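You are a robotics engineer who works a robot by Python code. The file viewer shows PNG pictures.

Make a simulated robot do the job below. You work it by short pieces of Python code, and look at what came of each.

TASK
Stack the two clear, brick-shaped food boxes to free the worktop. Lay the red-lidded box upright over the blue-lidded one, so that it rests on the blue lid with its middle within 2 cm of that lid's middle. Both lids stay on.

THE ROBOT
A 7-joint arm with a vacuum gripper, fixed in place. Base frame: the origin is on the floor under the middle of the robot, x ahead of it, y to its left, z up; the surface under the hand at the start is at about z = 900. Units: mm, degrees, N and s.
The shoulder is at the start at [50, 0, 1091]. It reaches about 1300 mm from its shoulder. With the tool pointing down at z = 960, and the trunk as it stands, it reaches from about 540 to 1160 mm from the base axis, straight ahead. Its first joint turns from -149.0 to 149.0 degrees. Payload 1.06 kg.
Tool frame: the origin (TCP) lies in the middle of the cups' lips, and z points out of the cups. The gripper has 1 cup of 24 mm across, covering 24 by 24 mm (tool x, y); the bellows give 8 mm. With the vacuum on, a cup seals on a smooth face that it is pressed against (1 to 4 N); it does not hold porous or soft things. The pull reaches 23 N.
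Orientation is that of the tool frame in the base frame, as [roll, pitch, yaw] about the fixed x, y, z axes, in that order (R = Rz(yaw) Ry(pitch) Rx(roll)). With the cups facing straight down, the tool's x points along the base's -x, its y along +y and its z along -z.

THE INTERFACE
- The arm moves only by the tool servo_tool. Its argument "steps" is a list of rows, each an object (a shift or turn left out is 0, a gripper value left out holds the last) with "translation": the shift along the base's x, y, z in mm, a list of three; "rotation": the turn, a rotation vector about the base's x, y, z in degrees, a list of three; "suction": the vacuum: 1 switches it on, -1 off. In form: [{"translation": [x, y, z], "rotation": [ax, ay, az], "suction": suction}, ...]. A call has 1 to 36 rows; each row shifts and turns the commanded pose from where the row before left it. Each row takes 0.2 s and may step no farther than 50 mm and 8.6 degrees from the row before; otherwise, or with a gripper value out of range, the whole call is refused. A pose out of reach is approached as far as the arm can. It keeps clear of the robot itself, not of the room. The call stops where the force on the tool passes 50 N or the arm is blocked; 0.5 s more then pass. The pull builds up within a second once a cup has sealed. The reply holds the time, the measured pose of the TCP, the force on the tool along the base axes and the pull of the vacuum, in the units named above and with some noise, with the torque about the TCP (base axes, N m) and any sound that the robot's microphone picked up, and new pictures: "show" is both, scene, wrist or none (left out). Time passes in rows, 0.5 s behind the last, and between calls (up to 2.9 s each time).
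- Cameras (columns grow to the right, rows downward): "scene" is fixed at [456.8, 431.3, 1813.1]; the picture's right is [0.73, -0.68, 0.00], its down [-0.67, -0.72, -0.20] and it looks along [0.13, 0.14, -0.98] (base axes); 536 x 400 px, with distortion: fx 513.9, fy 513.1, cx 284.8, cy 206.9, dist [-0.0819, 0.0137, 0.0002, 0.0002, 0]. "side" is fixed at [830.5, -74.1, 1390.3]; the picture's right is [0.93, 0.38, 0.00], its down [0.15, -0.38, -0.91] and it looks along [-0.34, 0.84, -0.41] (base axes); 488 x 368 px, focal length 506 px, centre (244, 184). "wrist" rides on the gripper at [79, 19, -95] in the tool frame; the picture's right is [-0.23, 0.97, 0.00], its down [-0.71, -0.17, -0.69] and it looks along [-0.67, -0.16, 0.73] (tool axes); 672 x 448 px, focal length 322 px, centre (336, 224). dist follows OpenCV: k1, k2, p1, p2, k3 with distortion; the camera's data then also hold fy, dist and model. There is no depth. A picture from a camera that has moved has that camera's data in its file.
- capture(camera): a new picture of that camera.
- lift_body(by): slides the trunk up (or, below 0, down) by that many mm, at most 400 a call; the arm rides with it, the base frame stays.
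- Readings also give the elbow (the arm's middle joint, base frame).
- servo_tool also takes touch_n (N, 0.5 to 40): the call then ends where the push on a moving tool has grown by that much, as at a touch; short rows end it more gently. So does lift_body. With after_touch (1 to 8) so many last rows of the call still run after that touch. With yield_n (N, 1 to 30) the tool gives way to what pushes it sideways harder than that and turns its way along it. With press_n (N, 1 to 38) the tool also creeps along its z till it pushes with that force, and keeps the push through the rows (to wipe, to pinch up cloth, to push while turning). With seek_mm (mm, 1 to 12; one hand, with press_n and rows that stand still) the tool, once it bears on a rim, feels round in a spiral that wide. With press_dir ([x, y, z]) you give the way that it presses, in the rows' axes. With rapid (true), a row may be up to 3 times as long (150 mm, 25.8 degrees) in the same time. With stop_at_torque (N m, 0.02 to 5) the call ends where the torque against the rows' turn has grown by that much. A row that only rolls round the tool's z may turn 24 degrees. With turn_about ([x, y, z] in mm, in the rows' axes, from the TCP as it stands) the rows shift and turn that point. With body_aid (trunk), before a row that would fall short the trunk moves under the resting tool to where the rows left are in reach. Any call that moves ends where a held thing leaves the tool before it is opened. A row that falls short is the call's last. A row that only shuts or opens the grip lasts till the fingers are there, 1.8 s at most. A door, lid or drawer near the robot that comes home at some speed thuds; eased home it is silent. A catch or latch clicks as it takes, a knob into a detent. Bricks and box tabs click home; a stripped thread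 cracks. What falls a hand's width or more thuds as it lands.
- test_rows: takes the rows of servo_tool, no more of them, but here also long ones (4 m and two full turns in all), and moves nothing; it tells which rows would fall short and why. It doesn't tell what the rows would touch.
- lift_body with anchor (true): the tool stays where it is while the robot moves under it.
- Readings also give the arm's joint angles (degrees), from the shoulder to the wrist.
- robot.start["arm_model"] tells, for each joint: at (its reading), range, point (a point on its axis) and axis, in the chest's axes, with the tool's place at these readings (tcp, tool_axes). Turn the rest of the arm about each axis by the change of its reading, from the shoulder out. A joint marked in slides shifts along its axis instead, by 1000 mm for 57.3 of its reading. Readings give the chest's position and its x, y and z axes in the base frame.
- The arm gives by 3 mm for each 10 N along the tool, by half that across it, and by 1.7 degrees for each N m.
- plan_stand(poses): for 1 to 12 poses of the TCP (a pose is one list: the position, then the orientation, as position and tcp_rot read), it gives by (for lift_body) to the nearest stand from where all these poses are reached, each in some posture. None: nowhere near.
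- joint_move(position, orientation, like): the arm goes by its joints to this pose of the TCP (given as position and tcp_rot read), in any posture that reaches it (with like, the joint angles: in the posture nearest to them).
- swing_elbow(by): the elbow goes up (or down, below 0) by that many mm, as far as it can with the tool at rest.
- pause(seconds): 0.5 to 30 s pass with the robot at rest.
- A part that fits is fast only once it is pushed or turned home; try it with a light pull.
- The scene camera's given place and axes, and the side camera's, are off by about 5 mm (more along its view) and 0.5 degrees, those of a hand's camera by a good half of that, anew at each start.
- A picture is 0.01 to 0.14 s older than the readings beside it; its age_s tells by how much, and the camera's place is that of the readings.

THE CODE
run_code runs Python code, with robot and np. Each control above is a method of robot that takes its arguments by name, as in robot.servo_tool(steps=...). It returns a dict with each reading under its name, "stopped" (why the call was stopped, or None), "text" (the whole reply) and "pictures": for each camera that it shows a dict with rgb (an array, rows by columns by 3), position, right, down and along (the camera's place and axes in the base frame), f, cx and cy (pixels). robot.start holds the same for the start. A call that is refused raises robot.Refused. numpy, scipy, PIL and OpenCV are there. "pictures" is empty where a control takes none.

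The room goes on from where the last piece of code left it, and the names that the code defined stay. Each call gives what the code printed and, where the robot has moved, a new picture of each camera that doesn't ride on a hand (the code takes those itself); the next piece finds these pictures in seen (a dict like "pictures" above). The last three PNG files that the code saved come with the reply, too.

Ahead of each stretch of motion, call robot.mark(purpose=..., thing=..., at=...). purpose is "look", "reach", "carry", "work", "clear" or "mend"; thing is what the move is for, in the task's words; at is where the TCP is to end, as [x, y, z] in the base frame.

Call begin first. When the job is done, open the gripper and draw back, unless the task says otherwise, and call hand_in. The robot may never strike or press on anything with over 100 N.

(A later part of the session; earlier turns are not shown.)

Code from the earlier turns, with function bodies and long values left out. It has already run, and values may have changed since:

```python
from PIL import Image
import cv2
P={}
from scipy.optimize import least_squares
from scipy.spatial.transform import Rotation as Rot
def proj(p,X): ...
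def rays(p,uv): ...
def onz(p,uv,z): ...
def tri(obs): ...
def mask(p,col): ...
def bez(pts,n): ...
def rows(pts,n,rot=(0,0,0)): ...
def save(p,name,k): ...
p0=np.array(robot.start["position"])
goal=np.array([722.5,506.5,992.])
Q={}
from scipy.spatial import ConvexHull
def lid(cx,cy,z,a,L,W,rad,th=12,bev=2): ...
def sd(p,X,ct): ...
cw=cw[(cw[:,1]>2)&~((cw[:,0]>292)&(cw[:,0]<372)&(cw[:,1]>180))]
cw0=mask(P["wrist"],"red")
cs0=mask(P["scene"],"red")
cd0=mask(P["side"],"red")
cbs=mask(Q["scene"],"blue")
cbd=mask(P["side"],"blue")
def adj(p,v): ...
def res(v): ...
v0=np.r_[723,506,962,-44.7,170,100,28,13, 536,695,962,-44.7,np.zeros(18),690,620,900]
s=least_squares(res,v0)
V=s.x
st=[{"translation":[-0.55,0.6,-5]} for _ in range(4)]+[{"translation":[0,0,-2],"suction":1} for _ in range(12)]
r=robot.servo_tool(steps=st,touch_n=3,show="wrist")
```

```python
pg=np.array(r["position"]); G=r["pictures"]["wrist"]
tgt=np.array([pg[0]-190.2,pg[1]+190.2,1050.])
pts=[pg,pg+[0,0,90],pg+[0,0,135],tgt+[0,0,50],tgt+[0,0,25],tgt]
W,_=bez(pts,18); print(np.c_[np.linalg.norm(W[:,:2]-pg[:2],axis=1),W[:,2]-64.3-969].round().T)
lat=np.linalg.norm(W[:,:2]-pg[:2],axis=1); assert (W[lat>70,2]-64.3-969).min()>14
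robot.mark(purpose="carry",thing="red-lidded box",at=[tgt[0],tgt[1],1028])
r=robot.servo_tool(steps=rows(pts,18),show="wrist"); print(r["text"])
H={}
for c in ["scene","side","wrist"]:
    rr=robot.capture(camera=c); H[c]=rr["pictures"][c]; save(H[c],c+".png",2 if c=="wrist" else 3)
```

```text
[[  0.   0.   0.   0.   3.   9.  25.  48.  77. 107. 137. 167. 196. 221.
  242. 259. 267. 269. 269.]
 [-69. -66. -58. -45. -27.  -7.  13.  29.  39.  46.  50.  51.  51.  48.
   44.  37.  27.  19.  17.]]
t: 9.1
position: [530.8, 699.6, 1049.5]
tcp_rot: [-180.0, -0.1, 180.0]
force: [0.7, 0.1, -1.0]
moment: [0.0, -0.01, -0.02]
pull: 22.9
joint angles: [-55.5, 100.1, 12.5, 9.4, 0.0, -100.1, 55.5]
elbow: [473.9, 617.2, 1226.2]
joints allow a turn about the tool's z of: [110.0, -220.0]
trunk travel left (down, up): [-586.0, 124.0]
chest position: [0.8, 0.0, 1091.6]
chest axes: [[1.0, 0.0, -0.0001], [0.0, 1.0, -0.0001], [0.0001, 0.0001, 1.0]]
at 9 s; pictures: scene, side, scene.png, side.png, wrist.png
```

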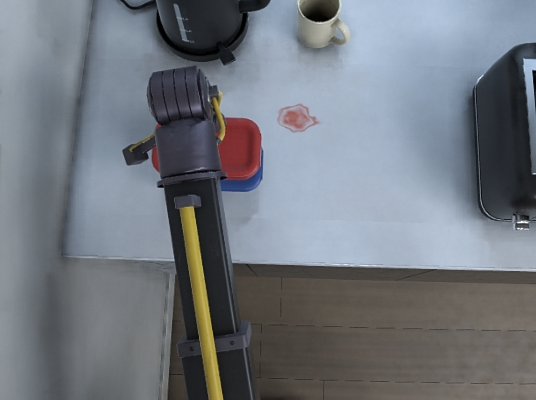

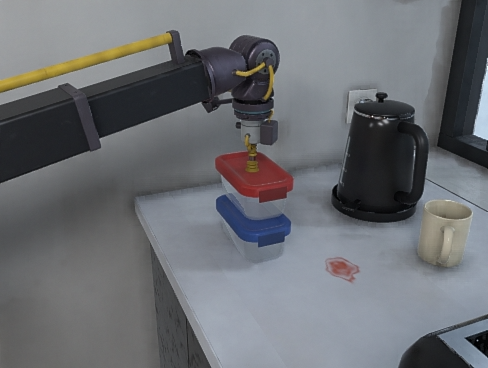

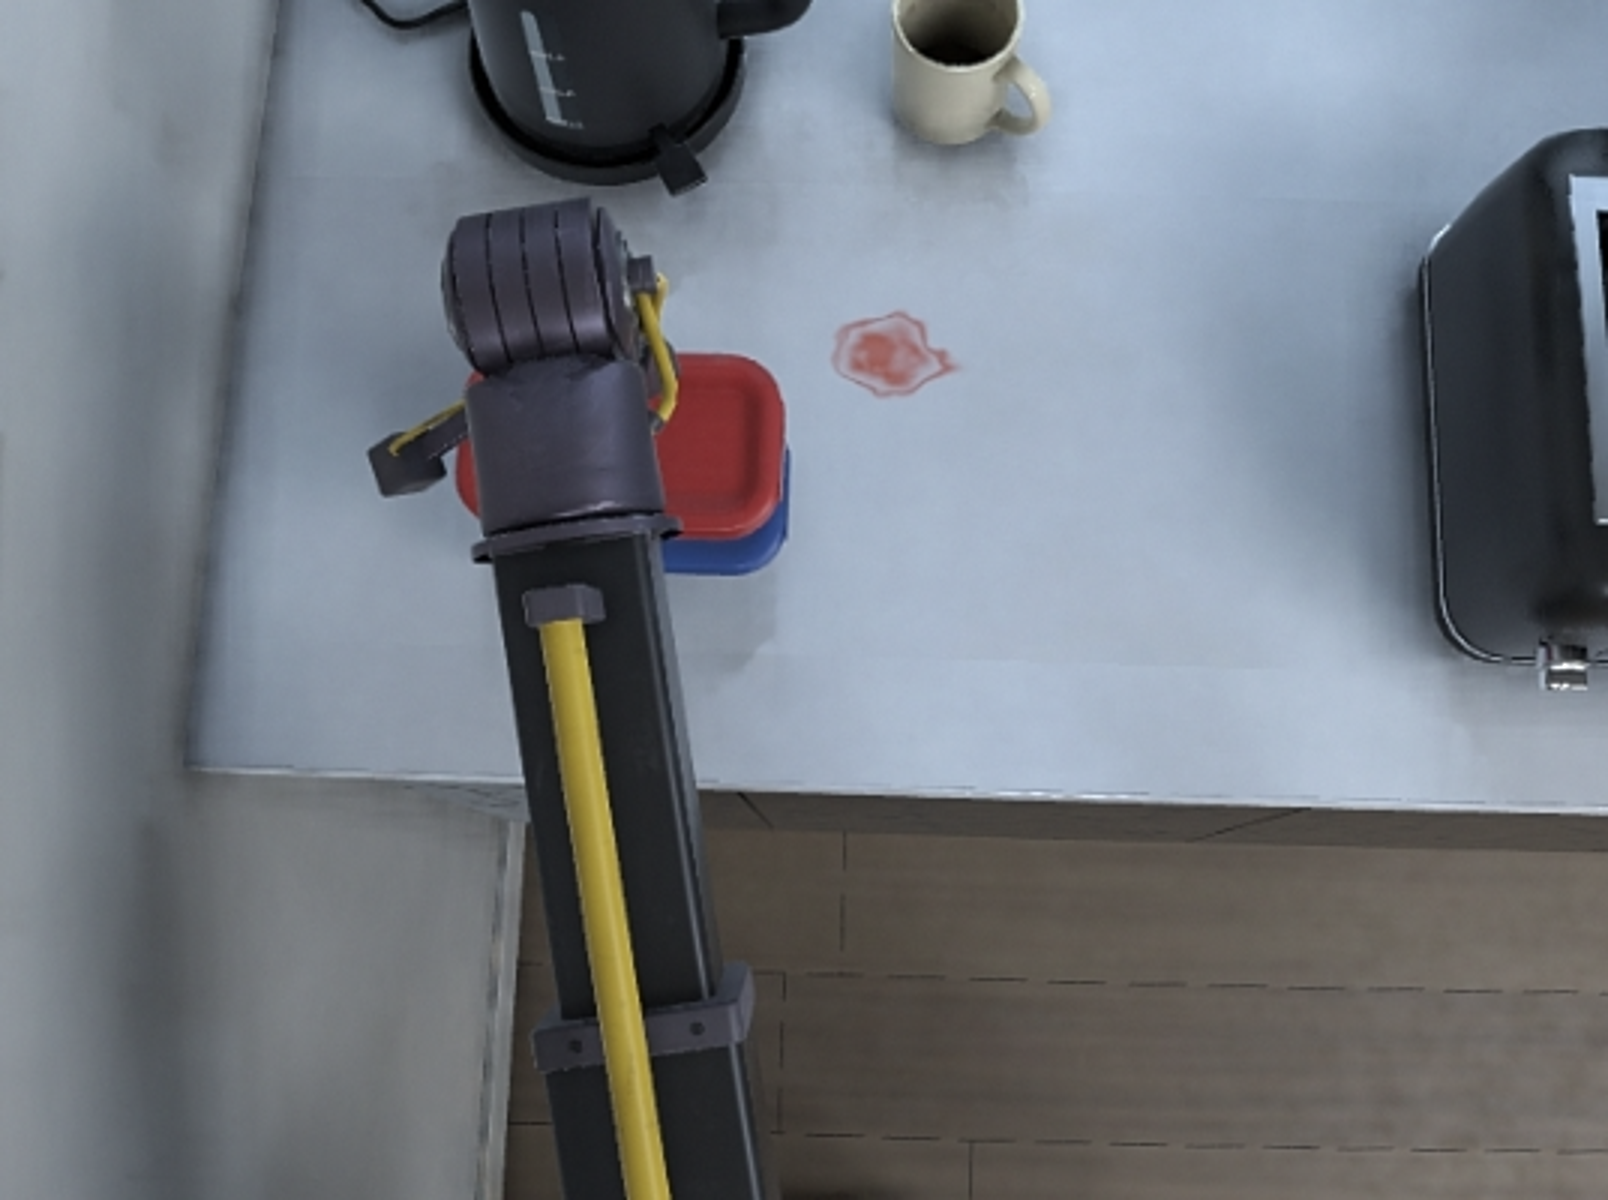

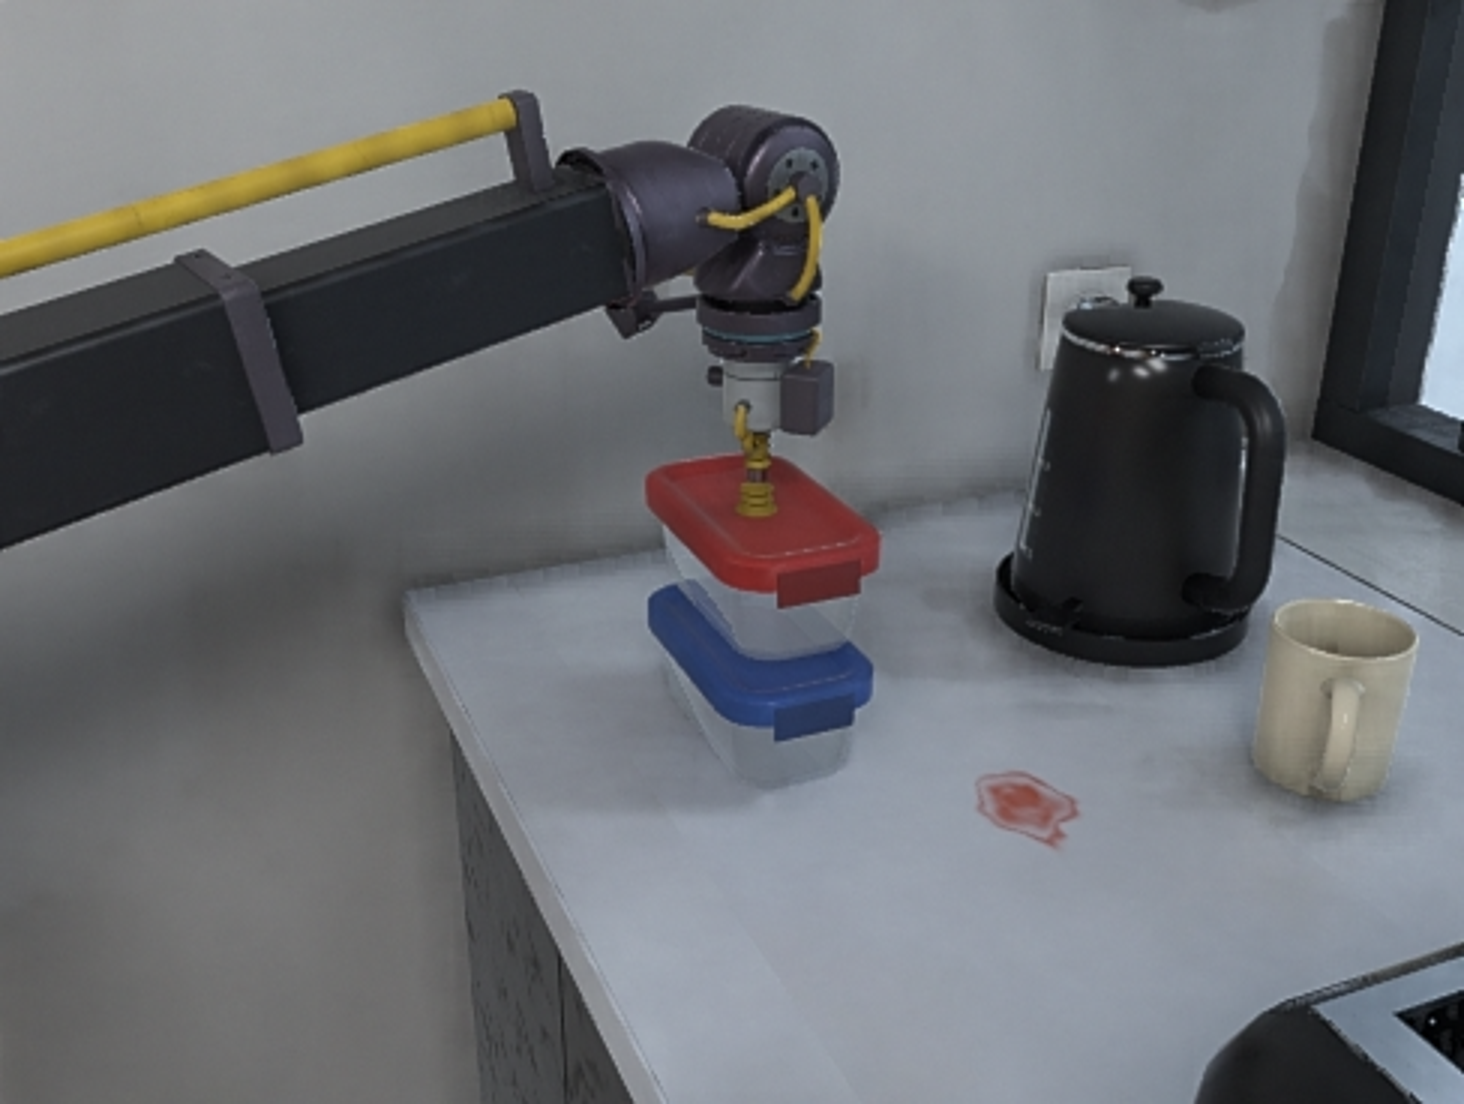

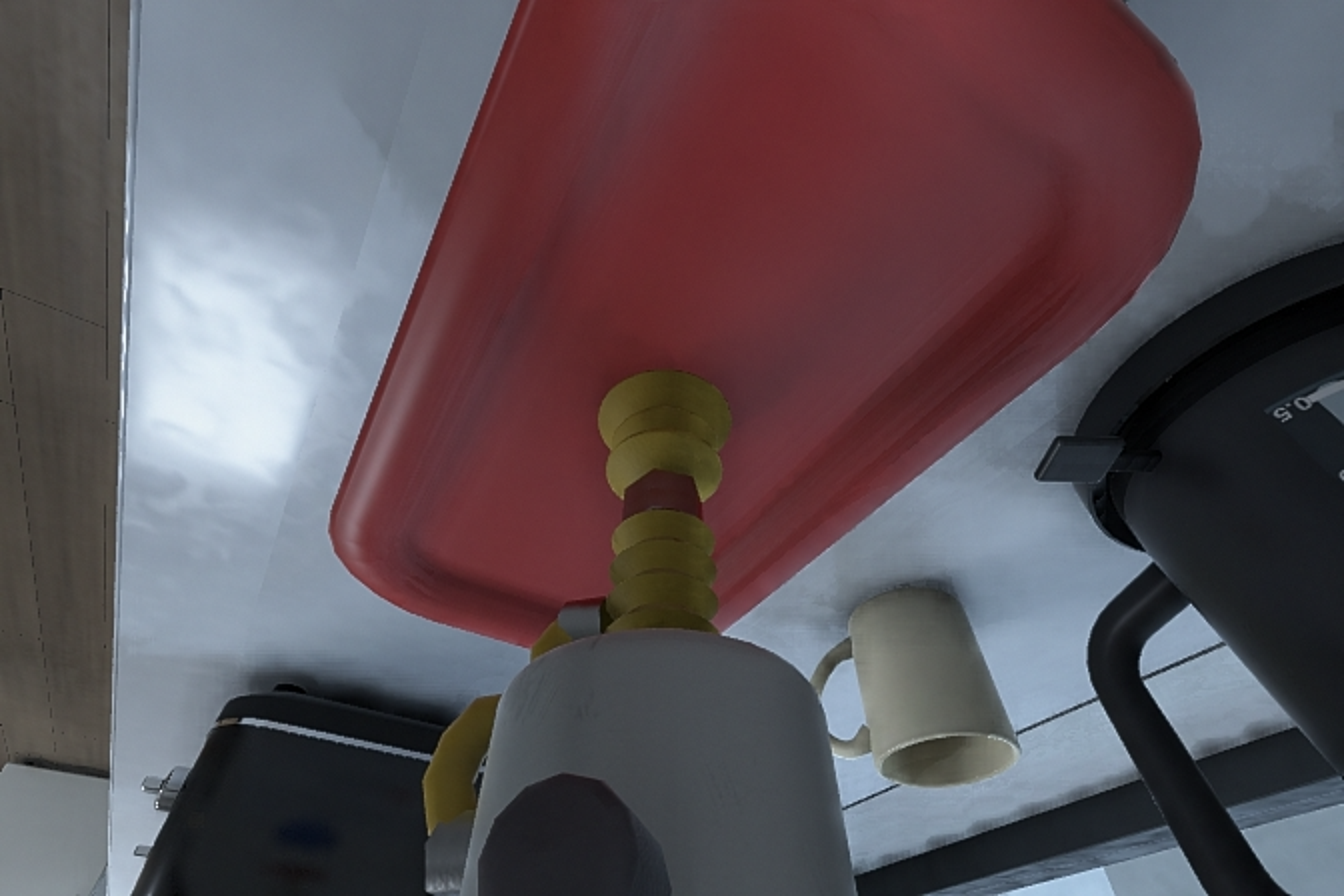

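```python
robot.mark(purpose="carry",thing="red-lidded box",at=[530.3,699.2,1028])
st=[{"translation":[-0.2,-0.1,-4]} for _ in range(3)]+[{"translation":[0,0,-1.5]} for _ in range(14)]
r=robot.servo_tool(steps=st,touch_n=3,show="wrist"); print(r["text"])
p=robot.capture(camera="side")["pictures"]["side"]
Image.fromarray(p["rgb"][130:280,180:330]).resize((1050,1050),Image.BICUBIC).save("side.png")
```

```text
t: 11.7
position: [529.6, 699.7, 1030.6]
tcp_rot: [-179.9, 0.0, 180.0]
force: [-0.6, 0.8, 0.5]
moment: [-0.06, -0.11, -0.01]
pull: 22.8
joint angles: [-55.6, 98.9, 12.4, 9.3, -0.2, -98.9, 55.6]
elbow: [473.9, 622.9, 1209.6]
joints allow a turn about the tool's z of: [110.0, -220.0]
trunk travel left (down, up): [-586.0, 124.0]
chest position: [0.6, 0.0, 1091.6]
chest axes: [[1.0, 0.0, 0.0001], [0.0, 1.0, -0.0001], [-0.0001, 0.0001, 1.0]]
stopped in row 10: the force on the tool changed by as much as was asked; the commanded pose now lies on the row's line, as far along as the tool got
at 12 s; pictures: scene, side, side.png
```

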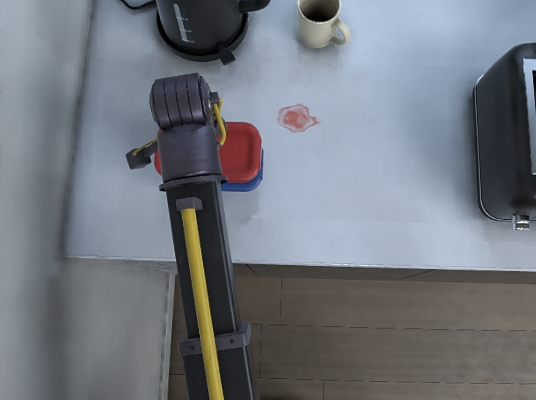

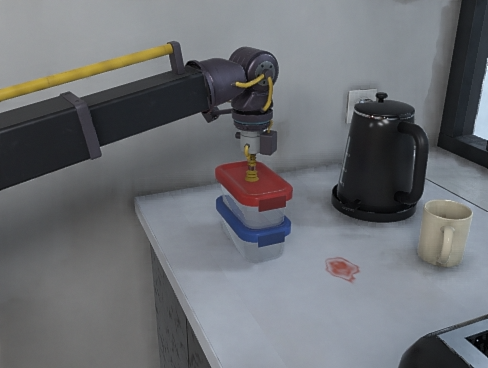

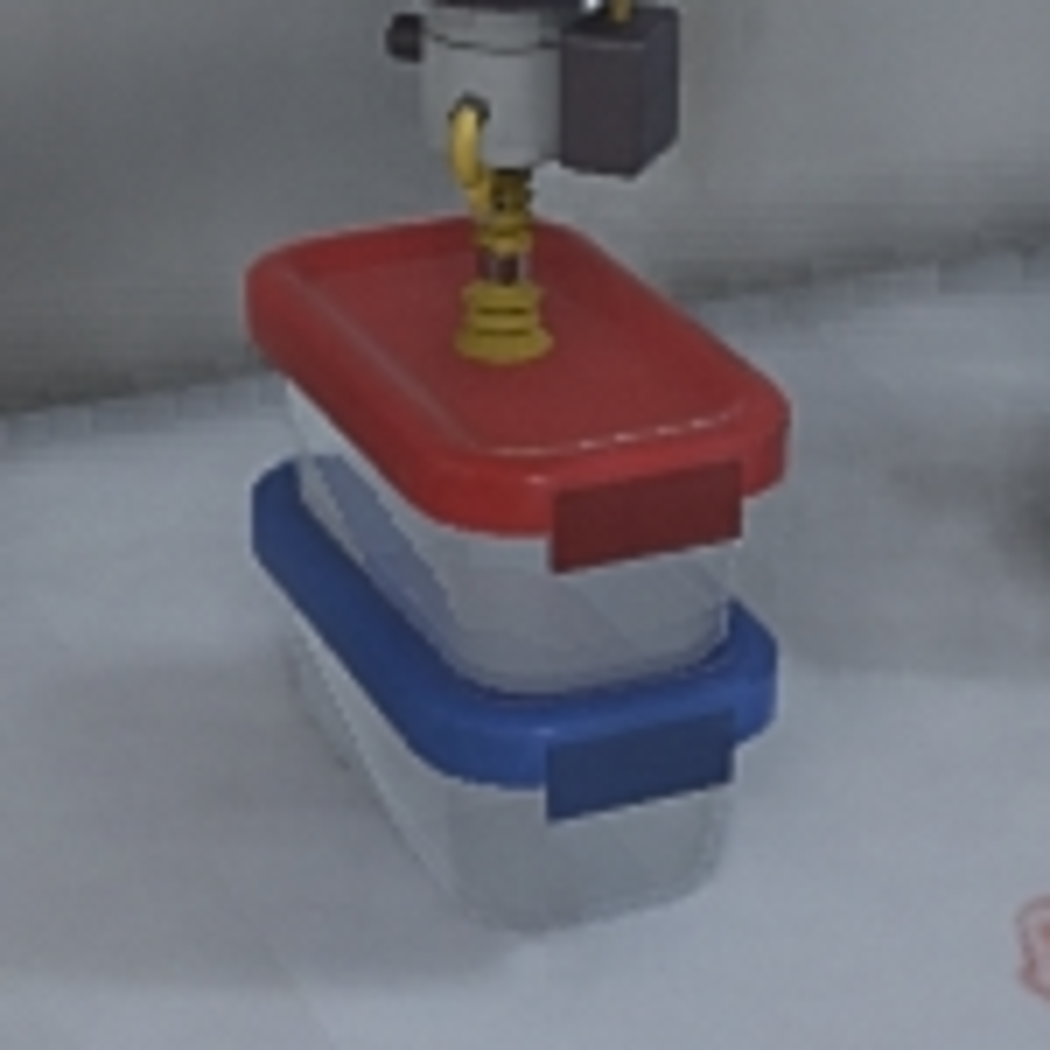

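```python
def avg(c,n=6):
    rs=[robot.capture(camera=c) for _ in range(n)]
    p=dict(rs[-1]["pictures"][c]); p["rgb"]=np.mean([x["pictures"][c]["rgb"] for x in rs],0).astype(np.uint8)
    if "force" in rs[0]: print(np.mean([x["force"] for x in rs],0),np.mean([x["moment"] for x in rs],0),np.mean([x["position"] for x in rs],0),rs[-1]["t"])
    return p
J={c:avg(c,3) for c in ("scene","side")}
sc=adj(P["scene"],V[12:18]); si=adj(P["side"],V[18:24])
u=np.array([1,-1,0])/2**.5; w=np.array([1,1,0])/2**.5
def allpts(p,col):
    a=p["rgb"].astype(float); R,G_,B=a[...,0],a[...,1],a[...,2]
    m=((R>1.35*G_)&(R>1.25*B)&(R>50)&(B>0.7*G_)); m[:,272:]=0; m[:110]=0; m[200:]=0
    m=cv2.morphologyEx(m.astype(np.uint8),cv2.MORPH_OPEN,np.ones((2,2),np.uint8),anchor=(0,0))*0+m
    y,x=np.nonzero(m); return np.c_[x,y].astype(float)
for nm,ct,z in (("blue",cbs,964),("red0",cs0,964),("red",allpts(J["scene"],"red"),964+66.3)):
    X=onz(sc,ct+.5,z); print(nm,"u",(X@u).min().round(1),(X@u).max().round(1),"w",(X@w).min().round(1),(X@w).max().round(1))
cr=mask(J["side"],"red"); cr=cr[~((cr[:,0]>243)&(cr[:,0]<262)&(cr[:,1]<185))]
for nm,ct,z in (("blue",cbd,968.5),("red0",cd0,968.5),("red",cr,968.5+66.3)):
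    f=least_squares(lambda v:sd(si,lid(v[0],v[1],z,v[2],*V[4:8]),ct+.5),[530,700,-45] if nm!="red0" else [720,509,-45],loss="cauchy").x
    print(nm,f,"u",f[:2]@u[:2],"w",f[:2]@w[:2])
Image.fromarray(J["scene"]["rgb"][100:210,135:285]).resize((1200,880),Image.BICUBIC).save("scene.png")
```

```text
blue u -204.4 -34.4 w 818.3 918.2
red0 u 64.5 234.1 w 818.2 918.3
red u -204.1 -35.0 w 819.2 918.1
blue [530.14 699.2  -45.06] u -119.53990192620455 w 869.276331929702
red0 [720.54 509.07 -45.18] u 149.52995649171385 w 869.4692156926367
red [531.31 697.42 -43.92] u -117.45744121628759 w 868.8502711244981
at 12 s; pictures: scene.png
```

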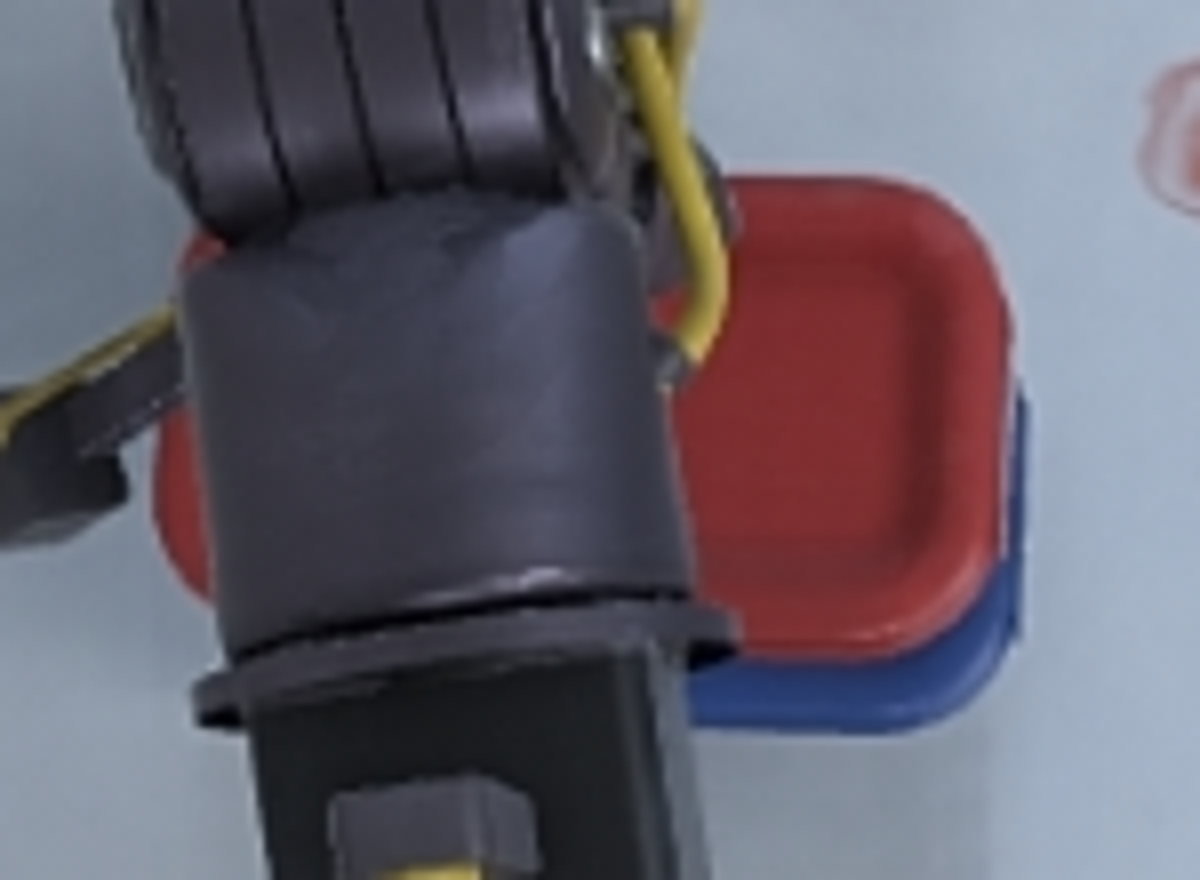

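```python
pc=np.array(r["position"])
robot.mark(purpose="clear",thing="red-lidded box",at=(pc+[0,0,130]).tolist())
r=robot.servo_tool(steps=[{"suction":-1},{}]); print(r["pull"],r["force"],r["moment"])
if r["pull"]<1.5:
    r=robot.servo_tool(steps=rows([pc,pc+[0,0,130]],8),show="wrist"); print(r["text"])
K={c:robot.capture(camera=c)["pictures"][c] for c in ("scene","side","wrist")}
save(K["wrist"],"wrist.png",2)
Image.fromarray(K["side"]["rgb"][130:280,180:330]).resize((1050,1050),Image.BICUBIC).save("side.png")
X=onz(sc,allpts(K["scene"],"red")+.5,964+65); print("red u",(X@u).min().round(1),(X@u).max().round(1),"w",(X@w).min().round(1),(X@w).max().round(1))
cr=mask(K["side"],"red"); cw=mask(K["wrist"],"red"); cw=cw[(cw[:,1]>2)&~((cw[:,0]>292)&(cw[:,0]<372)&(cw[:,1]>180))]
wk=adj(K["wrist"],V[24:30])
f=least_squares(lambda v:np.r_[sd(si,lid(*v,*V[4:8]),cr+.5),sd(wk,lid(*v,*V[4:8]),cw[::2]+.5)],[530,700,1033,-45],loss="cauchy").x
print("red now",f,"blue",V[8:12])
```

```text
0.1 [0.2, 0.2, 1.0] [0.02, -0.01, -0.04]
t: 14.6
position: [530.1, 699.0, 1159.6]
tcp_rot: [-179.8, 0.1, 180.0]
force: [-0.2, -0.1, 0.1]
moment: [-0.01, 0.02, -0.02]
pull: 0.0
joint angles: [-55.6, 107.2, 13.2, 10.2, -0.2, -107.2, 55.5]
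elbow: [475.1, 620.7, 1325.6]
joints allow a turn about the tool's z of: [110.0, -220.0]
trunk travel left (down, up): [-586.0, 124.0]
chest position: [0.7, 0.0, 1091.6]
chest axes: [[1.0, 0.0, 0.0], [0.0, 1.0, -0.0001], [0.0, 0.0001, 1.0]]
red u -126.4 -34.8 w 818.7 918.6
red now [ 529.93  697.83 1033.43  -44.83] blue [530.1  699.54 968.15 -45.01]
at 15 s; pictures: scene, side, wrist.png, side.png
```

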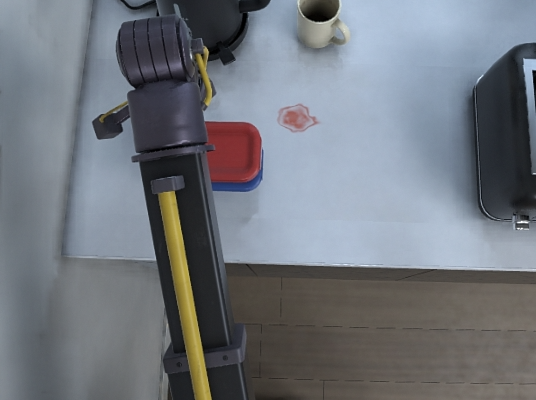

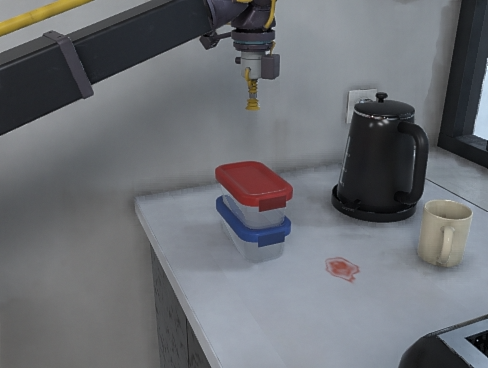

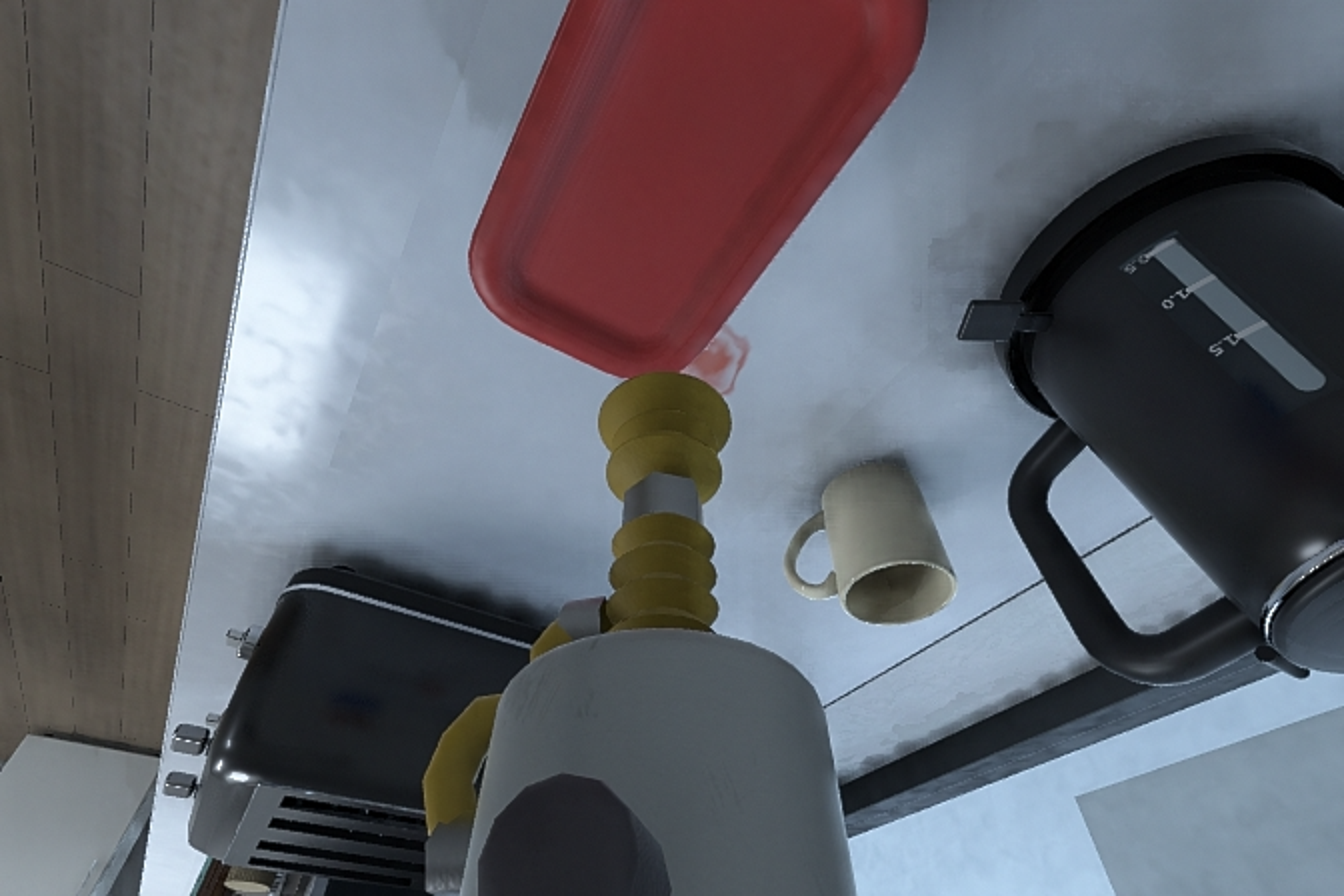

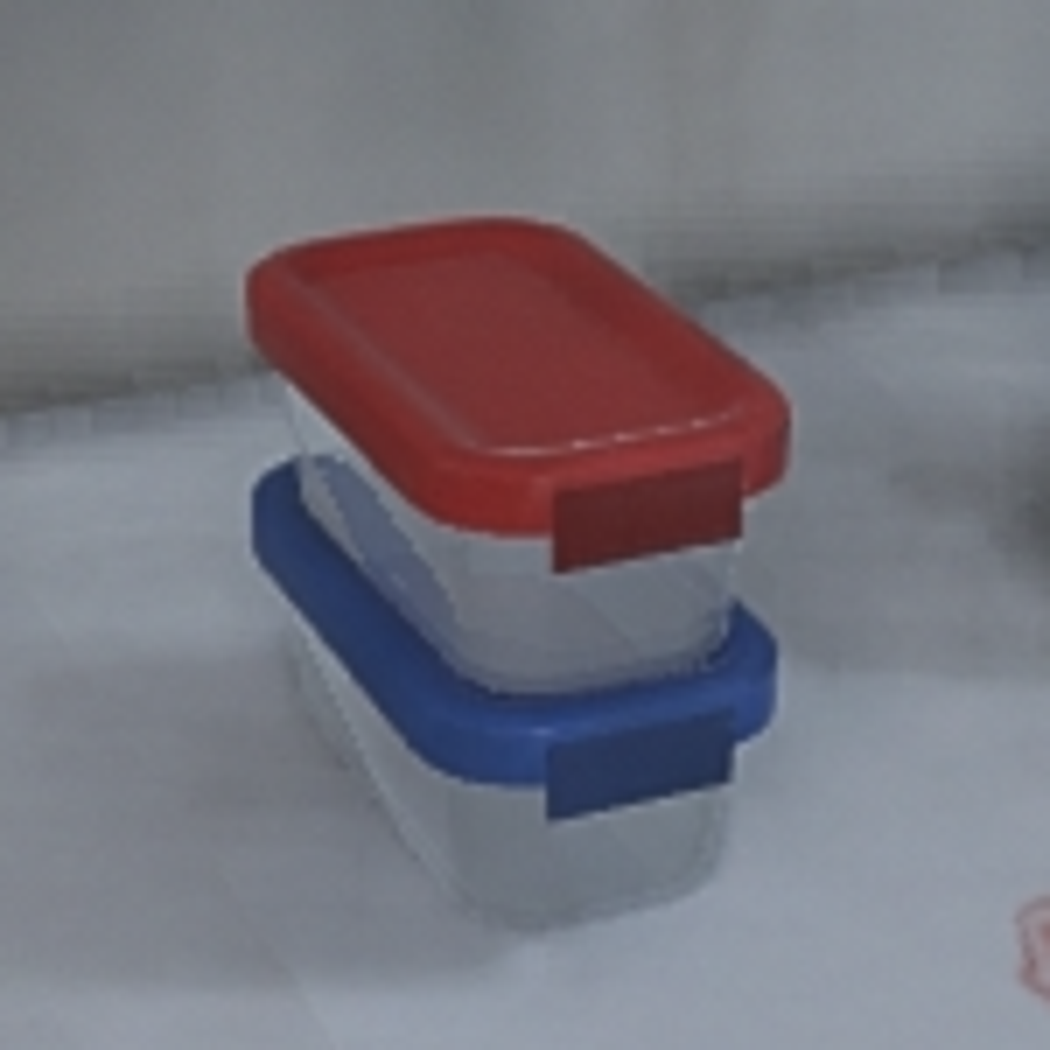

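Request:
hand_in()

```text
Handed in.
```

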